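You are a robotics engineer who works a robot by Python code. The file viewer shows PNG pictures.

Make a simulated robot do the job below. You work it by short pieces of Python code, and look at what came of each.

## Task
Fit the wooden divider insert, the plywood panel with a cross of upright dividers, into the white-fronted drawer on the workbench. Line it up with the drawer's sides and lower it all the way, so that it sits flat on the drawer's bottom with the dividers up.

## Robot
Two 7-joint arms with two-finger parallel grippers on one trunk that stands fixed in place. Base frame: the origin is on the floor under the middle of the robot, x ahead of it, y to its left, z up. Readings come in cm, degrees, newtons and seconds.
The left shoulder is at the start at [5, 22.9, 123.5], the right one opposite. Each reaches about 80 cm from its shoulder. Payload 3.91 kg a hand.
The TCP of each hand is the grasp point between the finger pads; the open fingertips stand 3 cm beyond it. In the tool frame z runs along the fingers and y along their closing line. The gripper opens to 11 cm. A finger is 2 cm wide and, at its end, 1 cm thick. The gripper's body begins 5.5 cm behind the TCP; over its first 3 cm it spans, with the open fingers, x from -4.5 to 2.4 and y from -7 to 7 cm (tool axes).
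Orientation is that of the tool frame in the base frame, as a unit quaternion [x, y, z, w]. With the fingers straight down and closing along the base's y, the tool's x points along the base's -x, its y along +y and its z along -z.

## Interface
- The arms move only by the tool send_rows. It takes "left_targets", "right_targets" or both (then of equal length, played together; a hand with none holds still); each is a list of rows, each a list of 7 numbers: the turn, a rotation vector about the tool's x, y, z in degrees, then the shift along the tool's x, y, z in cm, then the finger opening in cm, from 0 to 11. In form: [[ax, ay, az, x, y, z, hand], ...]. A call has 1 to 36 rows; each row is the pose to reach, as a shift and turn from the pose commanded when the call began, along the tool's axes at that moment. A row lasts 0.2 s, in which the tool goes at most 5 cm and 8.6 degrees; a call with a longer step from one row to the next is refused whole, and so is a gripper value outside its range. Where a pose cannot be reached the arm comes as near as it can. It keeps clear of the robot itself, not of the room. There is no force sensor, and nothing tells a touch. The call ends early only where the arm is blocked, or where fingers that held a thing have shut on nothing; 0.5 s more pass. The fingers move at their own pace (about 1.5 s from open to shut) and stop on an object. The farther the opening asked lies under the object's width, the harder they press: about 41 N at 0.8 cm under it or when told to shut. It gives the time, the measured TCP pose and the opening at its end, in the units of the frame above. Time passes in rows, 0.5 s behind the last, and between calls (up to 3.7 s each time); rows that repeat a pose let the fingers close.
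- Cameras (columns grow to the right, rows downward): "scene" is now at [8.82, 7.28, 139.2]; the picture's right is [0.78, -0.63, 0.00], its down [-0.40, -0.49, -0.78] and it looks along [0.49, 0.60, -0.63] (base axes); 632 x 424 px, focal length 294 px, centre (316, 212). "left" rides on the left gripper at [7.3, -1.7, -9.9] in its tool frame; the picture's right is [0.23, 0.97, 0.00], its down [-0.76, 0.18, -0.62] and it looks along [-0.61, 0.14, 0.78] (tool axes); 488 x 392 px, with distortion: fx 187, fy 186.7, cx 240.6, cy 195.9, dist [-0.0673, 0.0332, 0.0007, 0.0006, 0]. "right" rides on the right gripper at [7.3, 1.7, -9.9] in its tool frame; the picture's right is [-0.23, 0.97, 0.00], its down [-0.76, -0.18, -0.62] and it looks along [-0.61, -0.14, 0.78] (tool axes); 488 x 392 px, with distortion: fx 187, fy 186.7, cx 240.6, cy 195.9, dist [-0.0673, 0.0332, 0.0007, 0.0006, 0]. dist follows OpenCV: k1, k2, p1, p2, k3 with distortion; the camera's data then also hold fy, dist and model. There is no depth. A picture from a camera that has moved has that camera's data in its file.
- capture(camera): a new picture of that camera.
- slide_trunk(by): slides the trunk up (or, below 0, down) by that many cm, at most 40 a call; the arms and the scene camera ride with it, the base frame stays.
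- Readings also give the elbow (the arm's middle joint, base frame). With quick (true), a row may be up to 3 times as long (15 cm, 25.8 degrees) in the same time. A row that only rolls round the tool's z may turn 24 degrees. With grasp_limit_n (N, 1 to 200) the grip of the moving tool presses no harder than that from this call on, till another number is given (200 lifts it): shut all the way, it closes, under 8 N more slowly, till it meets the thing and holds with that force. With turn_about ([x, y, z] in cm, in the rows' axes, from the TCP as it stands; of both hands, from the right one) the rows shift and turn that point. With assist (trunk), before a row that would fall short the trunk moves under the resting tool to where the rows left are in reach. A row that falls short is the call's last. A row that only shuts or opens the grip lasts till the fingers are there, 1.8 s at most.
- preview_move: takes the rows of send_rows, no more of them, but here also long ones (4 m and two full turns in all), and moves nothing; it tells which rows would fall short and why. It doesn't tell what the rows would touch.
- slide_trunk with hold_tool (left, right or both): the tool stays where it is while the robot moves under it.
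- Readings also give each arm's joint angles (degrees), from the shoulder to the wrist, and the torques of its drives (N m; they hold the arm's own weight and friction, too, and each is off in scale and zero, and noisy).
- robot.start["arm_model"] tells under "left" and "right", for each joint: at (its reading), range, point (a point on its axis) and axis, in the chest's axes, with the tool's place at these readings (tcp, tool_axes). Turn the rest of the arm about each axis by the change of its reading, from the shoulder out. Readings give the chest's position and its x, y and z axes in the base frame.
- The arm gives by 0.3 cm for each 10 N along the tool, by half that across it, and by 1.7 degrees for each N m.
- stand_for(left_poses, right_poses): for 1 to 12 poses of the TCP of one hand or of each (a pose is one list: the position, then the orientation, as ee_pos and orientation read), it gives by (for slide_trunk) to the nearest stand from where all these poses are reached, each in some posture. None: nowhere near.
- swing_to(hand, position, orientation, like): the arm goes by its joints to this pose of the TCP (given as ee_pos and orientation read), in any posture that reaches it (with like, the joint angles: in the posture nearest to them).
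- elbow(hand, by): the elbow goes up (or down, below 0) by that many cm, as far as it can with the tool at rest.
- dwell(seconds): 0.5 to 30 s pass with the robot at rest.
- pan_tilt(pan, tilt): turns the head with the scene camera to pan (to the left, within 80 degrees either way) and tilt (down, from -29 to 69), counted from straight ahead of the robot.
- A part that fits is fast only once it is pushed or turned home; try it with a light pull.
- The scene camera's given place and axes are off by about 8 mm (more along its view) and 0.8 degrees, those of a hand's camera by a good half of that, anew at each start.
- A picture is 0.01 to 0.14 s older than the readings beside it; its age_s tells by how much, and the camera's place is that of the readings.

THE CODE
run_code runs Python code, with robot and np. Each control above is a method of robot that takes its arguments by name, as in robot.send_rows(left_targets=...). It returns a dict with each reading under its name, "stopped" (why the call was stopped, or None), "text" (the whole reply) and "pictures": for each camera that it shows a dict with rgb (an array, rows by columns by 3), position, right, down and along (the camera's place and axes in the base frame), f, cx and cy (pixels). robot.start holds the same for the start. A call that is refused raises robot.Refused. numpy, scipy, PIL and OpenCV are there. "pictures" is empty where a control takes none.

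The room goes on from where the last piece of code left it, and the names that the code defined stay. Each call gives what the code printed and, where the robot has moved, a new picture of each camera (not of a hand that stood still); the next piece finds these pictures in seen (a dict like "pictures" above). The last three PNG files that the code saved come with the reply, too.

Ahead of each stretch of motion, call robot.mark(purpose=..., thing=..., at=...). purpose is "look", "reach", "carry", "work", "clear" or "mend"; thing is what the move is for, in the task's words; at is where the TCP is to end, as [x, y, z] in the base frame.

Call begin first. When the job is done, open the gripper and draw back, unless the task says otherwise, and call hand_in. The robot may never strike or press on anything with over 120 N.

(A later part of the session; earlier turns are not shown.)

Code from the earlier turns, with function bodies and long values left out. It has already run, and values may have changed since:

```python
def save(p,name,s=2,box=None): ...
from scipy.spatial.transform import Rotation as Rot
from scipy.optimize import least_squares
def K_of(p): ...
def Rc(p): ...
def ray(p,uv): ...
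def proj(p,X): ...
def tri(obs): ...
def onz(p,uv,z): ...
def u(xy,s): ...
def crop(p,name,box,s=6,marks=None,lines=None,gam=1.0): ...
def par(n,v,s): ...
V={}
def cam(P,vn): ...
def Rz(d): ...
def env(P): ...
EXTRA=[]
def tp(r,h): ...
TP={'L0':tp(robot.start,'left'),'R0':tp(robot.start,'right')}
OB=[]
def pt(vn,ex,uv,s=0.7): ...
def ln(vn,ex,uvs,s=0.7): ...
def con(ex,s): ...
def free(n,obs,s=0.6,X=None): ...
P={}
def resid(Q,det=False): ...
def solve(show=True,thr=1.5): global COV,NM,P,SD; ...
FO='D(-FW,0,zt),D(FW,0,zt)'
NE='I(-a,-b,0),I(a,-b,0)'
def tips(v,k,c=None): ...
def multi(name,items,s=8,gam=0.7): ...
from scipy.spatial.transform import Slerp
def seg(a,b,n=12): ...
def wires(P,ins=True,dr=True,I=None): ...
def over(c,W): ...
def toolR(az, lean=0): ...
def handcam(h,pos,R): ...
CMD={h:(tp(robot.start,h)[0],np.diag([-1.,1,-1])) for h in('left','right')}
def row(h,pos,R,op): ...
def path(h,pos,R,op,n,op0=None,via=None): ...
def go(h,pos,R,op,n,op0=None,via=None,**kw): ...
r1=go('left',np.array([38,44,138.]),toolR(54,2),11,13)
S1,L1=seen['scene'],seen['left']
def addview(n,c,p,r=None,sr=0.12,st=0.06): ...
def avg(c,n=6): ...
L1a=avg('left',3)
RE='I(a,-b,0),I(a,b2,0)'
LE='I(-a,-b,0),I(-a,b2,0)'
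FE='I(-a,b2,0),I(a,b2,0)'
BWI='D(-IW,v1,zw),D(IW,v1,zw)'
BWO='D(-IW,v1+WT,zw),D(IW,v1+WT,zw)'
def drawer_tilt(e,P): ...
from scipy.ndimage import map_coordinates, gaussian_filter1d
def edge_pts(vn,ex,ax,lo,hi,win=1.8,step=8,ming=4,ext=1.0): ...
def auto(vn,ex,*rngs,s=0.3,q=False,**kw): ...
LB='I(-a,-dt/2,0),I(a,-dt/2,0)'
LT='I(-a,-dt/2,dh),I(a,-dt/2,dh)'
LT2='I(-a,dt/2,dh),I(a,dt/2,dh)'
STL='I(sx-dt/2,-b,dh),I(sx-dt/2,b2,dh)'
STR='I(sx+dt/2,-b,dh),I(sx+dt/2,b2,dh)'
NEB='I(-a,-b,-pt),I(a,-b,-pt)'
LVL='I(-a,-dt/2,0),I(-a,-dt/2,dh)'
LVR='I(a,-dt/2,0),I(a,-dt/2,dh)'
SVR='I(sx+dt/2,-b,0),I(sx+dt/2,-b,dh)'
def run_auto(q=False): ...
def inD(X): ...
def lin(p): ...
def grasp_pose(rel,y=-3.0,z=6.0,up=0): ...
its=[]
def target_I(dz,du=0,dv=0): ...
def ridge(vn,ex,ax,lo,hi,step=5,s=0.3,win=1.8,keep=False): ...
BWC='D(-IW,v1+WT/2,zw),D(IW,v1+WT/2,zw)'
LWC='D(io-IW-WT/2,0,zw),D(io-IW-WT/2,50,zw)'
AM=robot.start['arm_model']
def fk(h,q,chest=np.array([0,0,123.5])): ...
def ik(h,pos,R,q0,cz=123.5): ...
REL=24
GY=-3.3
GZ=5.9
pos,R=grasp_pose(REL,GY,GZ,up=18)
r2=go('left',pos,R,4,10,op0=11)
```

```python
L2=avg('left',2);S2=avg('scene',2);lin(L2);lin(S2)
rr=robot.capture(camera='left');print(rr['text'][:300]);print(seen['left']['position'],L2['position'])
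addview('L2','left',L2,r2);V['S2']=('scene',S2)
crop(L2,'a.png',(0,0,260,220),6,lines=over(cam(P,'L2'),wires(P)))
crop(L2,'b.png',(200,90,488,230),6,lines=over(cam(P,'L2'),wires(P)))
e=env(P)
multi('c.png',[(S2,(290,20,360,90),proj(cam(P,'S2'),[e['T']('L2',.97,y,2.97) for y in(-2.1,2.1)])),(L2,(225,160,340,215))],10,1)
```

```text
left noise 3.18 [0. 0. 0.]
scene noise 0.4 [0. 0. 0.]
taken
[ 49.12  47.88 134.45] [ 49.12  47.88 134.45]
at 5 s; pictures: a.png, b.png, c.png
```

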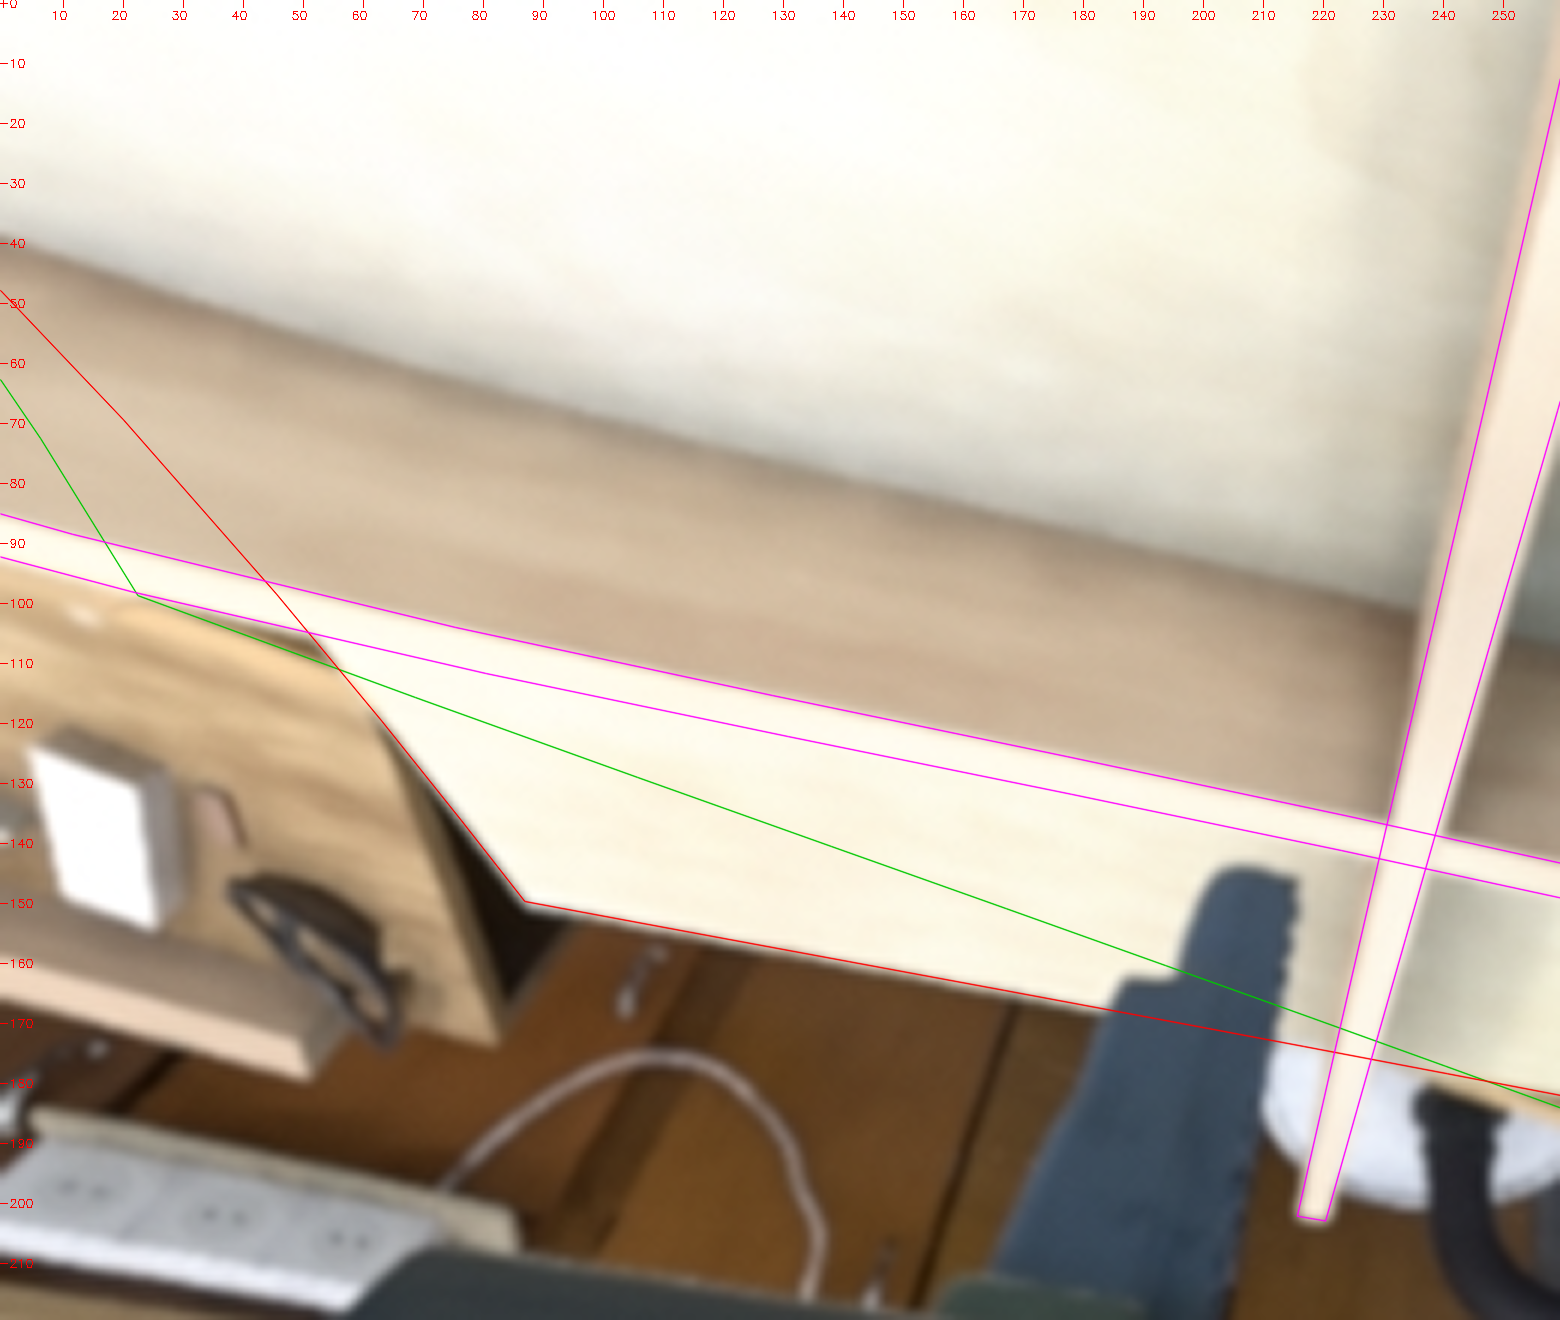

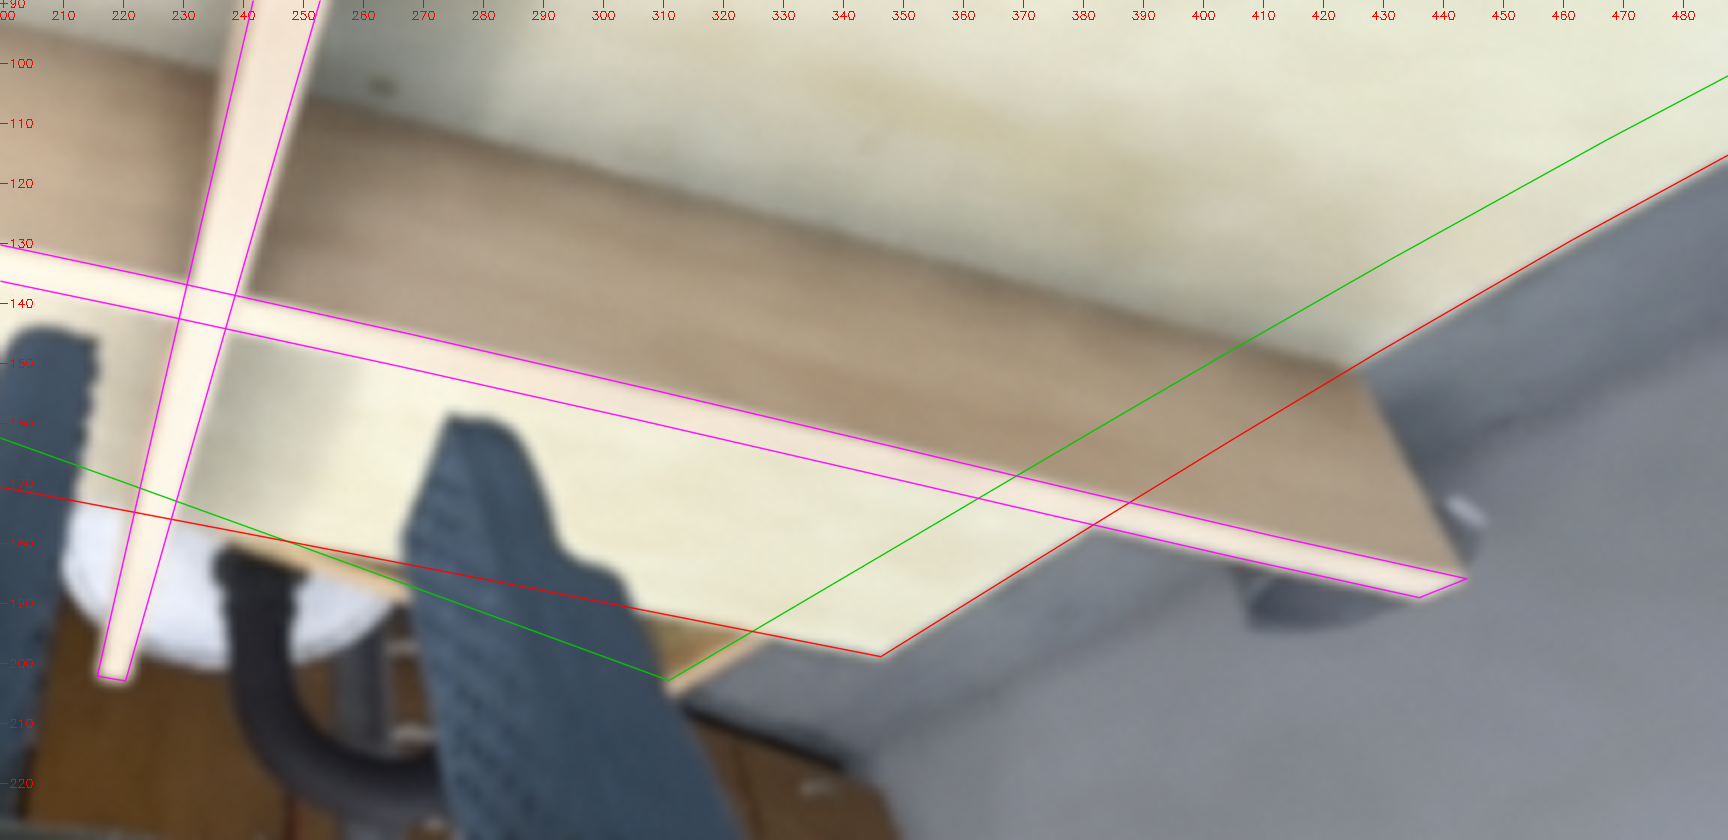

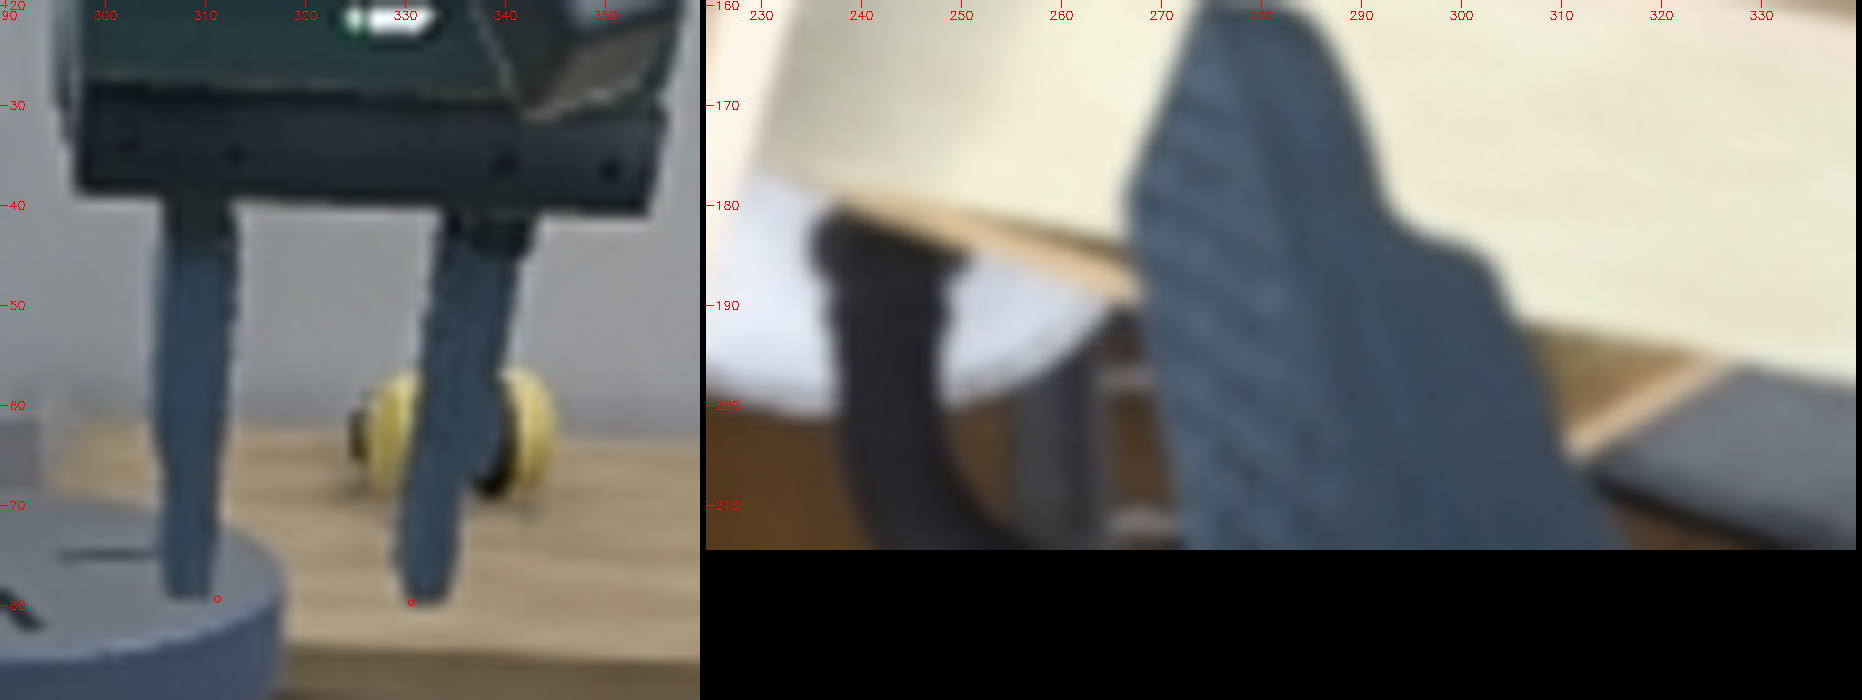

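```python
auto('L2',LT,('x',4,226),('x',245,438),step=22);auto('L2',LB,('x',4,232),('x',256,420),step=25,s=.4);auto('L2',LT2,('x',390,432),step=12)
auto('L2',STL,('y',4,134),('y',148,172),step=16);auto('L2',STR,('y',40,132),step=16,s=.4)
auto('L2',RE,('y',113,146));auto('L2',LE,('x',432,484),('x',350,378),step=12);auto('L2',FE,('x',91,180),('x',308,320),('x',331,343),step=12);auto('L2',LVL,('y',155,182),ming=2)
auto('L2',BWI,('x',40,50),step=5,s=.4);auto('L2',BWO,('x',240,249),step=5,s=.4);ridge('L2',BWC,'x',259,266);ridge('L2',LWC,'x',313,323)
pt('L2','I(sx,b2,dh)',(218.2,203.2),.6)
free('k3',{'L2':(263.2,104),'L1':(227.6,180)},.4);con('(RI.T@(F("k3")-oI))[2]',.03)
pt('S2','T("L2",ftx,0,ftz)',(320.3,79.7),.7)
for y,q in(('gy1',(302.5,34)),('gy2',(313,34.8)),('-gy2',(340,35.7)),('-gy1',(350.5,36.5))): pt('S2',f'T("L2",gx,{y},gz)',q,.9)
solve(thr=1.2)
def sd(ex):
    co=compile(ex,'','eval');f=lambda Q:eval(co,env(Q));v=f(P);J=np.array([(f({**P,n:P[n]+1e-4})-v)/1e-4 for n in NM]);print(ex,round(v,2),'±',round(float(np.sqrt(J@COV@J)),2))
sd('2*(IW-a)');sd('v1-v0-b-b2');sd('iyaw-dyaw')
print({k:round(v,2) for k,v in P.items() if k[:3] in('L0_','L1_','L2_','R0_')})
print(grasp_pose(REL,GY,GZ))
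```

```text
L2 I(-a,-dt/2,dh),I(a,-dt/2,dh) [0.2 0.1 0.2 0.1 0.1 0.1 0.1 0.1 0.2 0.2 0.1 0.2 0.2 0.1 0.1 0.1 0.1 0.1
 0.1] 47
L2 I(-a,-dt/2,0),I(a,-dt/2,0) [0.5 0.5 0.5 0.3 0.3 0.2 0.3 0.3 0.3 0.2 0.2 0.2 0.1 0.1 0.1 0.1] 19
L2 I(-a,dt/2,dh),I(a,dt/2,dh) [ 0. -0.  0. -0.] 71
L2 I(sx-dt/2,-b,dh),I(sx-dt/2,b2,dh) [-1.6 -1.5 -1.4 -1.3 -1.2 -1.1 -1.  -0.8 -0.6 -0.5] 53
L2 I(sx+dt/2,-b,dh),I(sx+dt/2,b2,dh) [-1.6 -1.4 -1.  -1.  -0.8 -0.6] 31
L2 I(a,-b,0),I(a,b2,0) [-0.4 -0.3 -0.3 -0.3] 99
L2 I(-a,-b,0),I(-a,b2,0) [0.4 0.4 0.4 0.5 0.  0.1] 55
L2 I(-a,b2,0),I(a,b2,0) [0.1 0.1 0.2 0.1 0.1 0.1 0.1 0.1 0. ] 91
L2 I(-a,-dt/2,0),I(-a,-dt/2,dh) [-0.  -0.  -0.1] 22
L2 D(-IW,v1,zw),D(IW,v1,zw) [0.2 0.3] 59
L2 D(-IW,v1+WT,zw),D(IW,v1+WT,zw) [0.1 0. ] 53
L2 D(-IW,v1+WT/2,zw),D(IW,v1+WT/2,zw) [-0.3]
L2 D(io-IW-WT/2,0,zw),D(io-IW-WT/2,50,zw) [-0.05  0.05]
cost 50.0 767
scene_r0=0.81±0.06  scene_t0=1.64±0.07  scene_r1=0.08±0.09  scene_t1=-0.49±0.17  scene_r2=-0.92±0.08  scene_t2=-1.42±0.14  left_r0=-0.14±0.10  left_t0=-0.19±0.05  left_r1=0.27±0.11  left_t1=0.14±0.14  left_r2=0.28±0.11  left_t2=1.08±0.17  right_r0=0.01±0.16  right_t0=0.04±0.06  right_r1=-0.06±0.14  right_t1=-0.06±0.14  right_r2=0.17±0.13  right_t2=1.23±0.17  dx=31.96±0.10  dy=37.34±0.10  dyaw=-45.00±0.10  FW=42.57±0.12  zb=86.48±0.30  zt=107.87±0.23  FT=1.84±0.01  rs=5.49±0.09  IW=36.57±0.11  io=-3.40±0.08  v0=3.19±0.03  v1=55.10±0.15  zw=102.79±0.27  WT=1.27±0.03  zf=92.16±0.62  ix=53.40±0.10  iy=64.92±0.13  iz=103.08±0.23  iyaw=-29.86±0.10  irx=-8.77±0.08  iry=2.38±0.09  a=36.46±0.08  b=29.46±0.07  b2=22.18±0.09  pt=0.49±0.03  dh=8.34±0.02  dt=1.19±0.02  sx=1.78±0.04  ftx=0.97±0.03  ftz=2.94±0.20  fty=5.57±0.03  gx=2.33±0.05  gz=-6.45±0.21  gy1=4.62±0.05  gy2=2.54±0.03  hx=2.30±0.06  hy=5.53±0.06  hz=-5.60±0.21  drx=-3.75±0.12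  dry=-0.02±0.09  zbench=86.51±0.32
R0 D(FW,0,zb) [-1.  -1.3]
L0 D(-FW+rs,0,zb+rs) [ 2.3 -0.2]
S0 T("R0",ftx,fty,ftz) [ 0.2 -1.9]
2*(IW-a) 0.21 ± 0.17
v1-v0-b-b2 0.27 ± 0.1
iyaw-dyaw 15.13 ± 0.04
{'L1_r0': np.float64(0.0), 'L1_t0': np.float64(0.03), 'L1_r1': np.float64(-0.12), 'L1_t1': np.float64(-0.0), 'L1_r2': np.float64(-0.0), 'L1_t2': np.float64(-0.01), 'L0_r0': np.float64(0.01), 'L0_t0': np.float64(0.04), 'L0_r1': np.float64(0.13), 'L0_t1': np.float64(0.02), 'L0_r2': np.float64(0.01), 'L0_t2': np.float64(0.05), 'R0_r0': np.float64(0.0), 'R0_t0': np.float64(0.0), 'R0_r1': np.float64(-0.0), 'R0_t1': np.float64(-0.0), 'R0_r2': np.float64(0.01), 'R0_t2': np.float64(0.0), 'L2_r0': np.float64(-0.02), 'L2_t0': np.float64(-0.09), 'L2_r1': np.float64(0.0), 'L2_t1': np.float64(-0.02), 'L2_r2': np.float64(0.0), 'L2_t2': np.float64(-0.03)}
(array([ 54.00079604,  61.85534015, 109.33753598]), array([[-0.48988605, -0.86647593,  0.09607869],
       [-0.83134165,  0.49749192,  0.24773545],
       [-0.26245518,  0.04148792, -0.96405188]]))
at 5 s; pictures: none, as the robot has not moved
```

```python
pos,R=grasp_pose(REL,GY,GZ)
BIAS=np.array([0.1,-0.22,0.05])
r3=go('left',pos-BIAS,R,4,10)
```

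```text
t: 7.9
left_ee_pos: [54.0, 62.01, 109.46]
left_orientation: [-0.495, 0.859, 0.084, 0.103]
left_opening: 4.06
left_joint angles: [-61.4, 133.5, 22.3, 41.3, -53.9, 68.1, -139.1]
left_joint torques: [14.17, 5.61, 1.83, -3.85, -0.23, -0.12, 0.04]
left_elbow: [24.96, 44.9, 132.4]
right_ee_pos: [28.76, 2.05, 131.0]
right_orientation: [0.0, 1.0, 0.001, 0.001]
right_opening: 11.02
right_joint angles: [131.7, 12.1, -82.8, 96.9, -47.1, 98.6, -89.1]
right_joint torques: [9.5, 1.95, 4.95, -4.21, -0.07, 0.03, -0.01]
right_elbow: [27.83, -27.62, 144.22]
left joints allow a turn about the tool's z of: [30.0, -320.0]
trunk travel left (down, up): [-45.5, 4.8]
chest position: [-0.01, -0.01, 123.48]
chest axes: [[1.0, 0.0, 0.0], [0.0, 1.0, 0.0], [0.0, 0.0, 1.0]]
head pan, tilt: [51.0, 39.2]
err [ 0.1  -0.07  0.17] [-0.1   0.11  0.1 ]
at 8 s; pictures: scene, left
```

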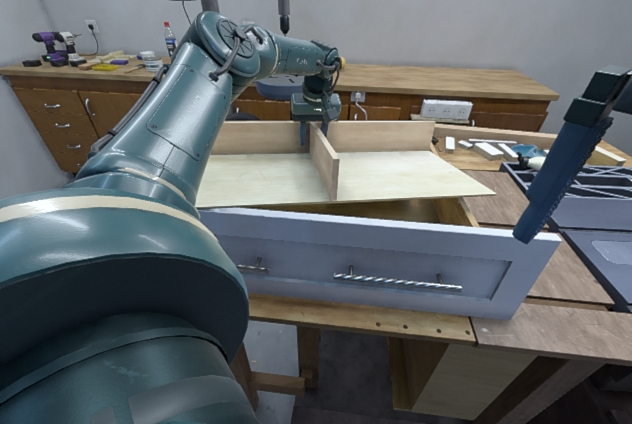

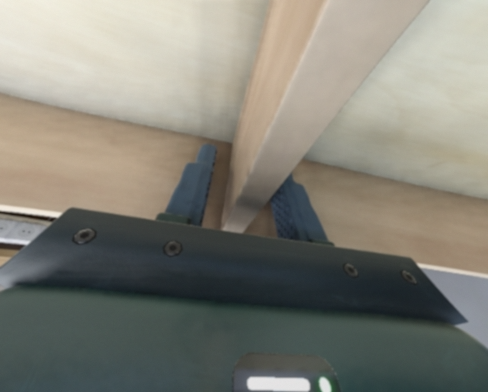

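```python
L3=avg('left',2);S3=avg('scene',2);lin(L3);lin(S3);addview('L3','left',L3,r3);V['S3']=('scene',S3)
crop(L3,'a.png',(0,0,488,300),3,lines=over(cam(P,'L3'),wires(P,dr=False)))
SBR='I(sx+dt/2,-b,0),I(sx+dt/2,0,0)'
def held_edges(vn,I='I',win=3,q=False):
    f=lambda s:s.replace('I(',I+'(')
    auto(vn,f(LB),('x',6,200),('x',310,482),step=30,s=.4,win=win,q=q,ming=2);auto(vn,f(LT2),('x',4,50),('x',426,484),step=16,win=min(win,3),q=q)
    auto(vn,f(STL),('y',6,156),step=25,s=1.0,win=4.5,q=q,ming=2);auto(vn,f(STR),('y',6,140),step=25,s=1.0,win=4.5,ming=1,q=q);auto(vn,f(SBR),('y',6,135),step=25,s=.6,win=win,ming=1,q=q)
ln('L3',STL,[(428,2),(305,158)],3);solve(False)
held_edges('L3');solve(thr=1.3)
print({k:round(v,2) for k,v in P.items() if k[:3] in('L3_',)})
e=env(P);print('tcp in insert',e['RI'].T@(TP['L3'][0]-e['oI']))
r4=robot.send_rows(left_targets=[[0,0,0,0,0,0,0]]);print(r4['text'])
```

```text
left noise 4.42 [0. 0. 0.]
scene noise 0.4 [0. 0. 0.]
cost 50.2 775
L3 I(-a,-dt/2,0),I(a,-dt/2,0) [ 0.1  0.   0.1  0.1  0.1  0.1  0.1  0.1  0.1  0.  -0.   0.1] 11
L3 I(-a,dt/2,dh),I(a,dt/2,dh) [0.4 0.4 0.3 0.3 0.3 0.2 0.2] 45
L3 I(sx-dt/2,-b,dh),I(sx-dt/2,b2,dh) [0.4 0.3 0.2 0.  1.8 1.3] 11
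L3 I(sx+dt/2,-b,dh),I(sx+dt/2,b2,dh) [-0.4 -0.4 -0.1  0.1 -2.3] 9
L3 I(sx+dt/2,-b,0),I(sx+dt/2,0,0) [-2.6 -2.6] 7
cost 65.1 805
scene_r0=0.81±0.06  scene_t0=1.65±0.07  scene_r1=0.07±0.08  scene_t1=-0.48±0.17  scene_r2=-0.91±0.08  scene_t2=-1.42±0.14  left_r0=-0.09±0.10  left_t0=-0.20±0.05  left_r1=0.27±0.10  left_t1=0.14±0.14  left_r2=0.29±0.10  left_t2=1.09±0.16  right_r0=0.03±0.16  right_t0=0.04±0.06  right_r1=-0.06±0.13  right_t1=-0.06±0.14  right_r2=0.16±0.13  right_t2=1.23±0.17  dx=31.96±0.09  dy=37.34±0.09  dyaw=-44.99±0.09  FW=42.58±0.11  zb=86.47±0.29  zt=107.86±0.22  FT=1.84±0.01  rs=5.50±0.09  IW=36.54±0.10  io=-3.40±0.08  v0=3.19±0.03  v1=55.07±0.13  zw=102.81±0.25  WT=1.27±0.03  zf=92.19±0.62  ix=53.39±0.08  iy=64.90±0.11  iz=103.08±0.22  iyaw=-29.85±0.09  irx=-8.76±0.08  iry=2.40±0.08  a=36.46±0.06  b=29.44±0.05  b2=22.16±0.08  pt=0.49±0.03  dh=8.35±0.02  dt=1.18±0.01  sx=1.78±0.04  ftx=0.97±0.03  ftz=2.95±0.20  fty=5.57±0.03  gx=2.33±0.05  gz=-6.45±0.20  gy1=4.62±0.04  gy2=2.54±0.03  hx=2.29±0.06  hy=5.53±0.06  hz=-5.60±0.21  drx=-3.77±0.11  dry=0.00±0.08  zbench=86.50±0.30
L0 D(-FW+rs,0,zb+rs) [ 2.3 -0.2]
S0 T("R0",ftx,fty,ftz) [ 0.2 -1.9]
L3 I(sx-dt/2,-b,dh),I(sx-dt/2,b2,dh) [-0.1 -0.1 -0.1 -0.2  1.7  1.3]
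L3 I(sx+dt/2,-b,dh),I(sx+dt/2,b2,dh) [ 0.2  0.2  0.4  0.6 -1.8]
L3 I(sx+dt/2,-b,0),I(sx+dt/2,0,0) [-2.3 -2.3]
{'L3_r0': np.float64(0.11), 'L3_t0': np.float64(0.0), 'L3_r1': np.float64(-0.04), 'L3_t1': np.float64(0.01), 'L3_r2': np.float64(0.03), 'L3_t2': np.float64(0.01)}
tcp in insert [ 1.70318146 -3.16261232  6.04549281]
t: 8.6
left_ee_pos: [53.98, 61.91, 109.31]
left_orientation: [-0.494, 0.859, 0.083, 0.104]
left_opening: 1.2
left_joint angles: [-61.6, 133.6, 22.5, 41.1, -53.8, 68.2, -139.1]
left_joint torques: [13.18, 3.95, 1.26, -4.21, -0.62, 0.52, 0.05]
left_elbow: [25.2, 44.55, 132.26]
right_ee_pos: [28.81, 2.04, 130.98]
right_orientation: [0.0, 1.0, 0.001, 0.001]
right_opening: 11.02
right_joint angles: [131.7, 12.1, -82.8, 96.9, -47.1, 98.6, -89.1]
right_joint torques: [9.52, 1.95, 5.03, -4.12, -0.07, -0.01, -0.01]
right_elbow: [27.83, -27.62, 144.22]
left joints allow a turn about the tool's z of: [30.0, -320.0]
trunk travel left (down, up): [-45.5, 4.8]
chest position: [0.04, -0.02, 123.48]
chest axes: [[1.0, 0.0, -0.0005], [0.0, 1.0, 0.0002], [0.0005, -0.0002, 1.0]]
head pan, tilt: [51.0, 39.2]
at 9 s; pictures: scene, left, a.png
```

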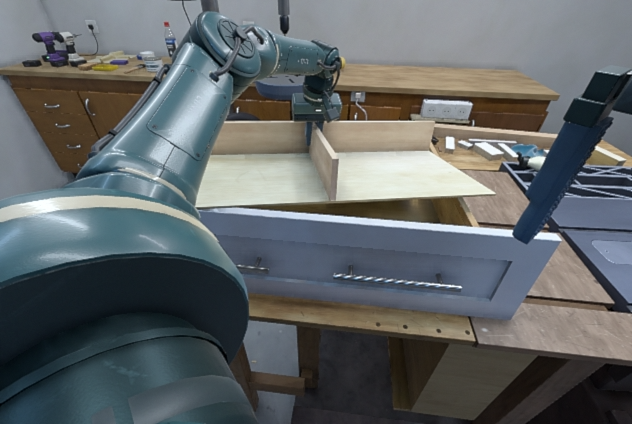

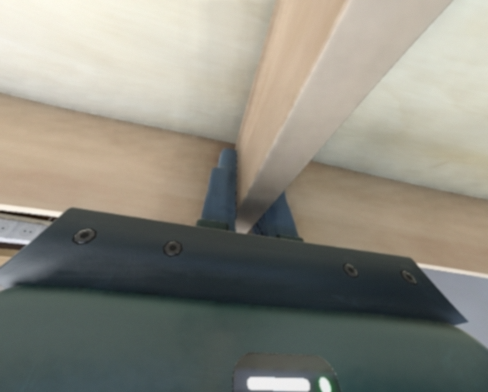

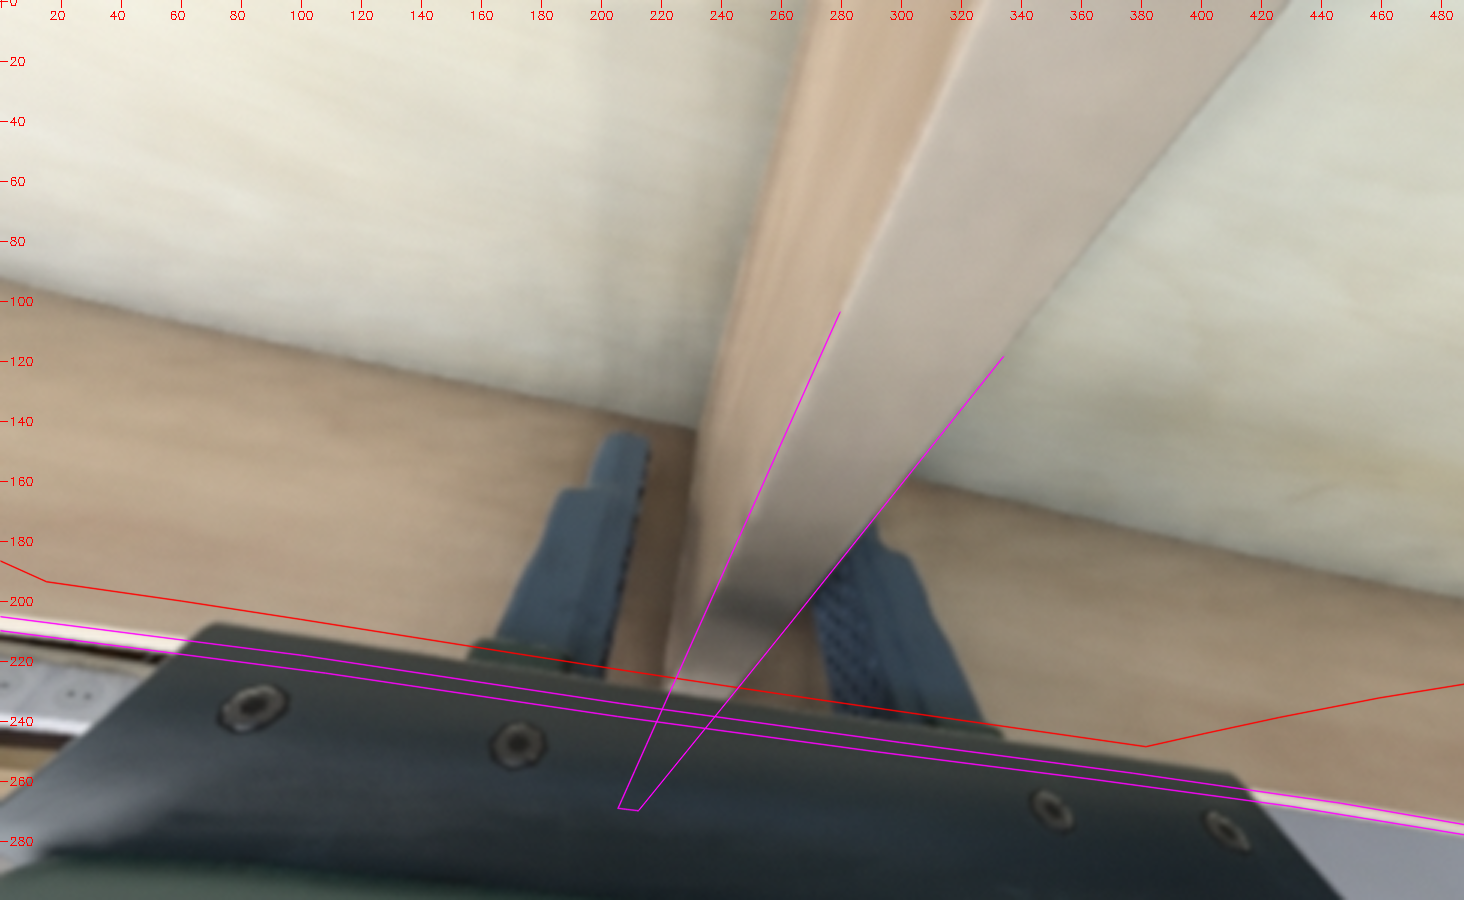

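```python
STATES=[]
def states(e,P):
    for k in STATES:
        if f'{k}_x' not in P: continue
        R=Rot.from_euler('ZYX',[P[k+'_yaw'],P[k+'_ry'],P[k+'_rx']],degrees=True).as_matrix();o=np.array([P[k+'_x'],P[k+'_y'],P[k+'_z']])
        e[k]=(lambda o,R:(lambda *x:o+R@np.array(x,float)))(o,R);e['R'+k]=R;e['o'+k]=o
EXTRA[:]=[drawer_tilt,states]
def addstate(k,o,R):
    if k not in STATES: STATES.append(k)
    for n,v in zip(('x','y','z','yaw','ry','rx'),[*o,*Rot.from_matrix(R).as_euler('ZYX',degrees=True)]): par(f'{k}_{n}',v,5);P[f'{k}_{n}']=v
def J(ex,k): return ex.replace('I(',k+'(')
def inhand(k,vn):
    e=env(P);c=cam(P,vn);c0=cam({a:b for a,b in P.items() if not a.startswith(vn+'_')},vn);M=Rc(c)@Rc(c0).T
    p,R=TP[vn];p=c['position']+M@(p-c0['position']);R=M@R
    pl=e['R'+k].T@(p-e['o'+k]);Rl=e['R'+k].T@R
    print(k,'tcp in insert',pl.round(2),'rot',np.degrees(Rot.from_matrix(Rl@toolR(90,REL).T).as_rotvec()).round(2));return pl,Rl
def held_edges(vn,k='I',win=3,q=False,w2=4.5):
    auto(vn,J(LB,k),('x',6,200),('x',325,482),step=30,s=.4,win=win,q=q,ming=2);auto(vn,J(LT2,k),('x',4,50),('x',426,484),step=16,win=win,q=q)
    auto(vn,J(STL,k),('y',6,100),step=20,s=1.0,win=w2,q=q,ming=2);auto(vn,J(STR,k),('y',6,100),step=20,s=1.0,win=w2,ming=1,q=q)
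OB[:]=[o for o in OB if o[2]!=SBR];held_edges('L3',q=True)
L4=avg('left',2);S4=avg('scene',2);lin(L4);lin(S4);addview('L4','left',L4,r4);addview('S4','scene',S4,sr=.03,st=.03)
e=env(P);addstate('I4',e['oI']-0.27*e['RI'][:,0],e['RI'])
for i in range(3): P[f'L4_r{i}']=P[f'L3_r{i}']
ln('L4',J(STL,'I4'),[(451,2),(315,159)],2);ln('L4',J(LB,'I4'),[(0,92),(487,201)],2);ln('L4',J(LT2,'I4'),[(0,210),(487,278)],2)
def scene_edges0(vn,k,q=False):
    auto(vn,J(NE,k),('x',255,326),('x',342,485),step=14,q=q);auto(vn,J(RE,k),('x',441,490),q=q);auto(vn,J(LB,k),('x',220,288),('x',350,425),step=16,q=q);auto(vn,J(LT2,k),('x',232,288),('x',345,405),step=18,s=.5,q=q)
    auto(vn,J(STL,k),('y',135,156),q=q);auto(vn,J(LVR,k),('y',128,140),q=q);auto(vn,J(SVR,k),('y',162,198),q=q)
def scene_drawer(vn,q=False):
    auto(vn,FO,('x',235,505),('x',538,556),step=20,q=q);auto(vn,'D(FW,0,zb),D(FW,0,zt)',('y',245,292),('y',305,316),step=12,q=q)
scene_edges0('S4','I4');scene_drawer('S4');solve(False)
held_edges('L4','I4');solve(False)
inhand('I','L3');inhand('I4','L4');e=env(P)
print('insert moved',(e['RI'].T@(e['oI4']-e['oI'])).round(2),np.degrees(Rot.from_matrix(e['RI'].T@e['RI4']).as_rotvec()).round(2))
print({k:round(float(v),2) for k,v in P.items() if k[:3] in('L4_','S4_')})
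```

```text
left noise 0.85 [0. 0. 0.]
scene noise 0.4 [0. 0. 0.]
S4 I4(-a,-b,0),I4(a,-b,0) [-0.1 -0.   0.  -0.1  0.1 -0.1  0.   0.  -0.   0.1  0.   0.   0.2  0.1
  0.1] 112
S4 I4(a,-b,0),I4(a,b2,0) [-0.4 -0.4 -0.5 -0.5 -0.5 -0.6] 91
S4 I4(-a,-dt/2,0),I4(a,-dt/2,0) [ 0.1 -0.  -0.1  0.1 -0.2  0.   0.2 -0.2 -0.1] 50
S4 I4(-a,dt/2,dh),I4(a,dt/2,dh) [-0.3 -0.3 -0.4 -0.1 -0.1 -0. ] 123
S4 I4(sx-dt/2,-b,dh),I4(sx-dt/2,b2,dh) [-0.8 -0.8 -0.9] 72
S4 I4(a,-dt/2,0),I4(a,-dt/2,dh) [-0.6 -0.6] 51
S4 I4(sx+dt/2,-b,0),I4(sx+dt/2,-b,dh) [-0.8 -0.9 -0.8 -0.9] 88
S4 D(-FW,0,zt),D(FW,0,zt) [0.  0.2 0.  0.1 0.2 0.1 0.1 0.1 0.1 0.1 0.2 0.1 0.  0.2 0.2] 100
S4 D(FW,0,zb),D(FW,0,zt) [-0.  -0.  -0.  -0.1 -0.1] 26
cost 56.5 890
L4 I4(-a,-dt/2,0),I4(a,-dt/2,0) [0.5 0.4 0.4 0.4 0.4 0.3 0.3 0.3 0.3 0.2 0.3] 12
L4 I4(-a,dt/2,dh),I4(a,dt/2,dh) [-1.5 -1.5 -1.5 -1.  -0.9 -1.  -1. ] 48
L4 I4(sx-dt/2,-b,dh),I4(sx-dt/2,b2,dh) [0.5 0.6 0.5 0.4 0.4] 23
L4 I4(sx+dt/2,-b,dh),I4(sx+dt/2,b2,dh) [-1.1 -3.5 -3.4 -2.9 -2.1] 11
cost 60.0 912
I tcp in insert [ 1.67 -3.18  6.02] rot [-0.17  0.03  0.06]
I4 tcp in insert [ 1.97 -3.33  5.9 ] rot [-0.12 -0.16 -0.09]
insert moved [-0.12  0.01  0.03] [ 0.02 -0.   -0.01]
{'L4_r0': 0.01, 'L4_t0': -0.08, 'L4_r1': -0.04, 'L4_t1': -0.0, 'L4_r2': -0.03, 'L4_t2': -0.07, 'S4_r0': 0.0, 'S4_t0': -0.01, 'S4_r1': -0.01, 'S4_t1': -0.01, 'S4_r2': -0.01, 'S4_t2': 0.0}
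at 9 s; pictures: none, as the robot has not moved
```

```python
def Tins(gu,gv,z,pitch,roll,yaw=0):
    # insert pose from its near-right lower corner: gap to right wall, gap to front wall, height in the drawer's frame
    e=env(P);g=P;R=e['RD']@Rot.from_euler('ZYX',[yaw,roll,pitch],degrees=True).as_matrix()
    c=e['D'](g['io']+g['IW']-gu,g['v0']+gv,z);return c-R@np.array([g['a'],-g['b'],-g['pt']]),R
def report(o,R):
    g=P;e=env(P);print('  yaw,roll,pitch',Rot.from_matrix(e['RD'].T@R).as_euler('ZYX',degrees=True).round(2))
    for n,x in dict(NR=(g['a'],-g['b']),NL=(-g['a'],-g['b']),FR=(g['a'],g['b2']),FL=(-g['a'],g['b2'])).items():
        u_,v_,z_=inD(o+R@np.array([*x,-g['pt']]));print('  ',n,'side gap %.2f  end gap %.2f  over rim %.2f'%(g['IW']-abs(u_-g['io']),min(v_-g['v0'],g['v1']-v_),z_-g['zw']))
def clearance(o,R):
    g=P;D=env(P)['D'];l,r=g['io']-g['IW'],g['io']+g['IW'];w=g['WT']
    X=np.vstack([seg(D(-g['FW'],v,g['zt']),D(g['FW'],v,g['zt']),200) for v in(0,g['FT'])]+[seg(D(x,2,g['zw']),D(x,g['v1']+w,g['zw']),200) for x in(l,r)]+[seg(D(l,v,g['zw']),D(r,v,g['zw']),200) for v in(g['v0'],g['v1']+w)])
    Y=(X-o)@R;m=(abs(Y[:,0])<g['a']+.4)&(Y[:,1]>-g['b']-.4)&(Y[:,1]<g['b2']+.4)
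    return (-Y[m,2]-g['pt']).min() if m.any() else 99
ss=lambda t:(lambda x:x*x*(3-2*x))(np.clip(t,0,1))
e=env(P);o0,Ri0=e['oI4'],e['RI4'];pc,Rcm=CMD['left'];plc=Ri0.T@(pc-o0);Rlc=Ri0.T@Rcm
o1,Ri1=Tins(0.4,0.4,109.3,1.5,1.3);pT=o1+Ri1@plc;sl=Slerp([0,1],Rot.from_matrix([Ri0,Ri1]))
rows=[];n=16
for i in range(1,n+1):
    t=i/n;s=ss((t-.2)/.8);Ri=sl(s).as_matrix();lift=np.array([0,0,2.8]);p=pc+lift*ss(t/.38)+(pT-pc-lift)*s
    rows.append([float(x) for x in row('left',p,Ri@Rlc,0)]);print(i,p.round(1),round(clearance(p-Ri@plc,Ri),2))
RT=Ri1@Rlc;report(o1,Ri1)
print(robot.preview_move(left_targets=rows)['text'])
```

```text
1 [ 53.9  62.1 109.5] 0.23
2 [ 53.9  62.1 110. ] 0.73
3 [ 53.9  62.1 110.7] 1.39
4 [ 53.9  62.1 111.4] 2.05
5 [ 53.8  62.  112. ] 2.54
6 [ 53.7  61.9 112.5] 2.75
7 [ 53.6  61.7 112.7] 2.72
8 [ 53.4  61.5 113.1] 2.69
9 [ 53.3  61.4 113.4] 2.67
10 [ 53.1  61.2 113.8] 2.68
11 [ 52.9  61.  114.1] 2.72
12 [ 52.8  60.8 114.4] 2.85
13 [ 52.6  60.6 114.7] 6.6
14 [ 52.5  60.5 114.9] 6.55
15 [ 52.4  60.4 115.1] 8.15
16 [ 52.4  60.4 115.1] 8.16
  yaw,roll,pitch [0.  1.3 1.5]
   NR side gap 0.40  end gap 0.40  over rim 6.51
   NL side gap -0.18  end gap 0.40  over rim 8.17
   FR side gap 0.37  end gap -0.12  over rim 7.87
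   FL side gap -0.15  end gap -0.12  over rim 9.52
every row is in reach
at 9 s; pictures: scene
```

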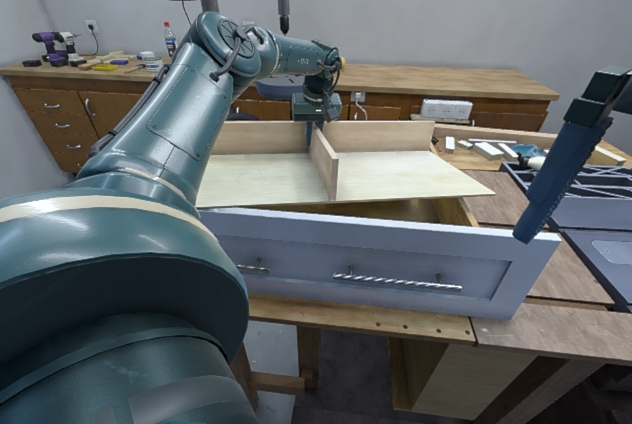

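```python
robot.mark(purpose='carry',thing='wooden divider insert',at=[float(x) for x in pT])
r5=go('left',pc+[0,0,2.8],Rcm,0,6)
```

```text
t: 10.3
left_ee_pos: [54.05, 62.22, 112.07]
left_orientation: [-0.495, 0.859, 0.081, 0.105]
left_opening: 1.2
left_joint angles: [-59.2, 134.3, 22.3, 39.4, -53.6, 71.3, -140.3]
left_joint torques: [21.42, 9.13, 3.43, -7.87, -1.14, -0.32, -0.05]
left_elbow: [25.03, 44.76, 133.25]
right_ee_pos: [28.99, 2.29, 130.95]
right_orientation: [0.0, 1.0, 0.0, 0.001]
right_opening: 11.02
right_joint angles: [131.7, 12.0, -82.8, 96.8, -47.1, 98.7, -89.1]
right_joint torques: [9.44, 2.2, 4.99, -4.05, -0.07, 0.03, 0.01]
right_elbow: [27.83, -27.62, 144.22]
left joints allow a turn about the tool's z of: [30.0, -320.0]
trunk travel left (down, up): [-45.5, 4.8]
chest position: [0.22, 0.09, 123.52]
chest axes: [[1.0, 0.0, -0.0014], [0.0, 1.0, -0.0018], [0.0014, 0.0018, 1.0]]
head pan, tilt: [51.0, 39.2]
err [ 0.15  0.14 -0.02] [-0.29 -0.25  0.04]
at 10 s; pictures: scene, left
```

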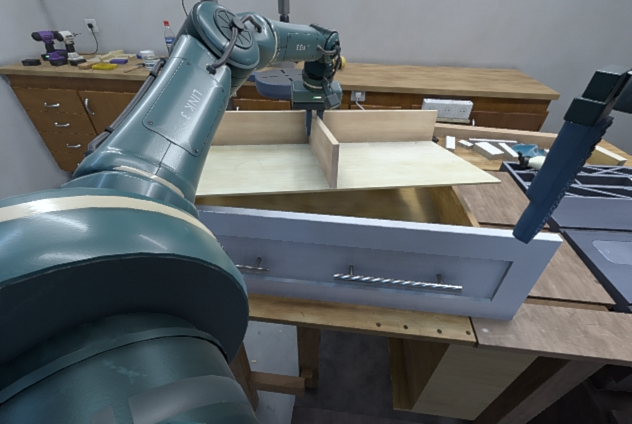

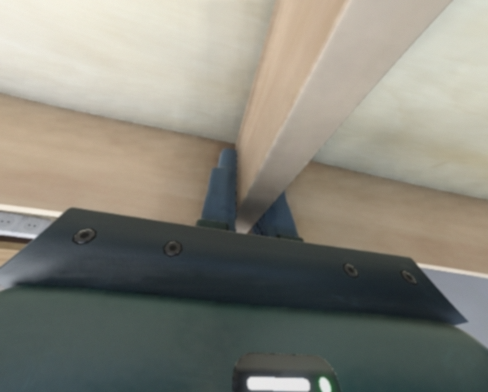

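```python
L5=avg('left',2);S5=avg('scene',2);lin(L5);lin(S5)
r6=go('left',pT,RT,0,12)
```

```text
left noise 3.49 [0. 0. 0.]
scene noise 0.4 [0. 0. 0.]
t: 13.8
left_ee_pos: [52.4, 60.27, 115.3]
left_orientation: [-0.375, 0.908, 0.081, 0.168]
left_opening: 1.2
left_joint angles: [-39.7, 127.7, 16.3, 62.5, -64.8, 62.9, -143.1]
left_joint torques: [19.66, 12.52, 7.13, -7.37, -1.12, -0.94, -0.13]
left_elbow: [18.89, 47.28, 137.15]
right_ee_pos: [28.99, 2.27, 130.93]
right_orientation: [0.0, 1.0, 0.0, 0.001]
right_opening: 11.02
right_joint angles: [131.7, 12.1, -82.8, 96.8, -47.1, 98.6, -89.1]
right_joint torques: [9.66, 2.18, 4.81, -4.16, -0.07, -0.01, -0.02]
right_elbow: [27.83, -27.62, 144.22]
left joints allow a turn about the tool's z of: [30.0, -330.0]
trunk travel left (down, up): [-45.5, 4.8]
chest position: [0.21, 0.07, 123.52]
chest axes: [[1.0, 0.0, -0.0013], [0.0, 1.0, -0.0016], [0.0013, 0.0016, 1.0]]
head pan, tilt: [51.0, 39.2]
err [-0.02 -0.13  0.17] [-0.23  0.12  0.19]
at 14 s; pictures: scene, left
```

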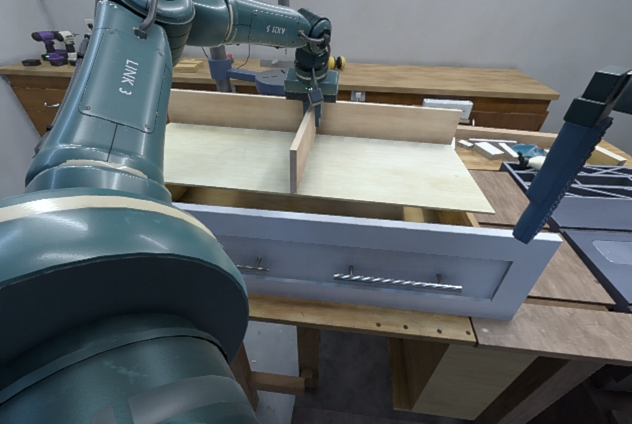

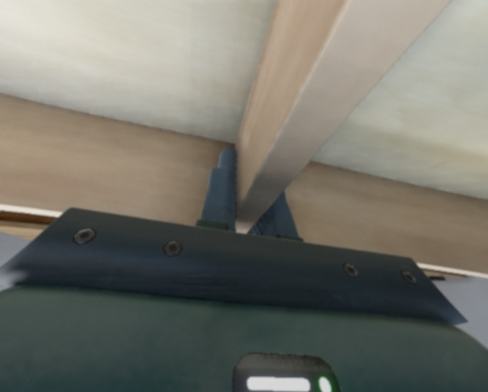

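```python
L6=avg('left',2);S6=avg('scene',2);R6=avg('right',2)
for p in(L6,S6,R6): lin(p)
pl4,Rl4=inhand('I4','L4')
def newstate(i,r,L,S,Rr=None,pl=None,Rl=None):
    pl=pl4 if pl is None else pl;Rl=Rl4 if Rl is None else Rl
    addview(f'L{i}','left',L,r);addview(f'S{i}','scene',S,sr=.03,st=.03)
    if Rr is not None: addview(f'R{i}','right',Rr,r,sr=.06,st=.04)
    p,R=tp(r,'left');Ri=R@Rl.T;addstate(f'I{i}',p-Ri@pl,Ri)
newstate(5,r5,L5,S5);newstate(6,r6,L6,S6,R6)
e=env(P)
crop(S6,'a.png',(150,75,520,250),5,lines=over(cam(P,'S6'),wires(P,I=e['I6'])))
crop(R6,'b.png',(280,50,488,260),5,lines=over(cam(P,'R6'),wires(P,I=e['I6'])))
multi('c.png',[(S6,(155,170,215,220)),(S5,(420,125,510,235),None,over(cam(P,'S5'),wires(P,I=e['I5'])))],10,.8)
```

```text
left noise 3.56 [0. 0. 0.]
scene noise 0.4 [0. 0. 0.]
right noise 6.17 [0. 0. 0.]
I4 tcp in insert [ 1.97 -3.33  5.9 ] rot [-0.12 -0.16 -0.09]
at 14 s; pictures: a.png, b.png, c.png
```

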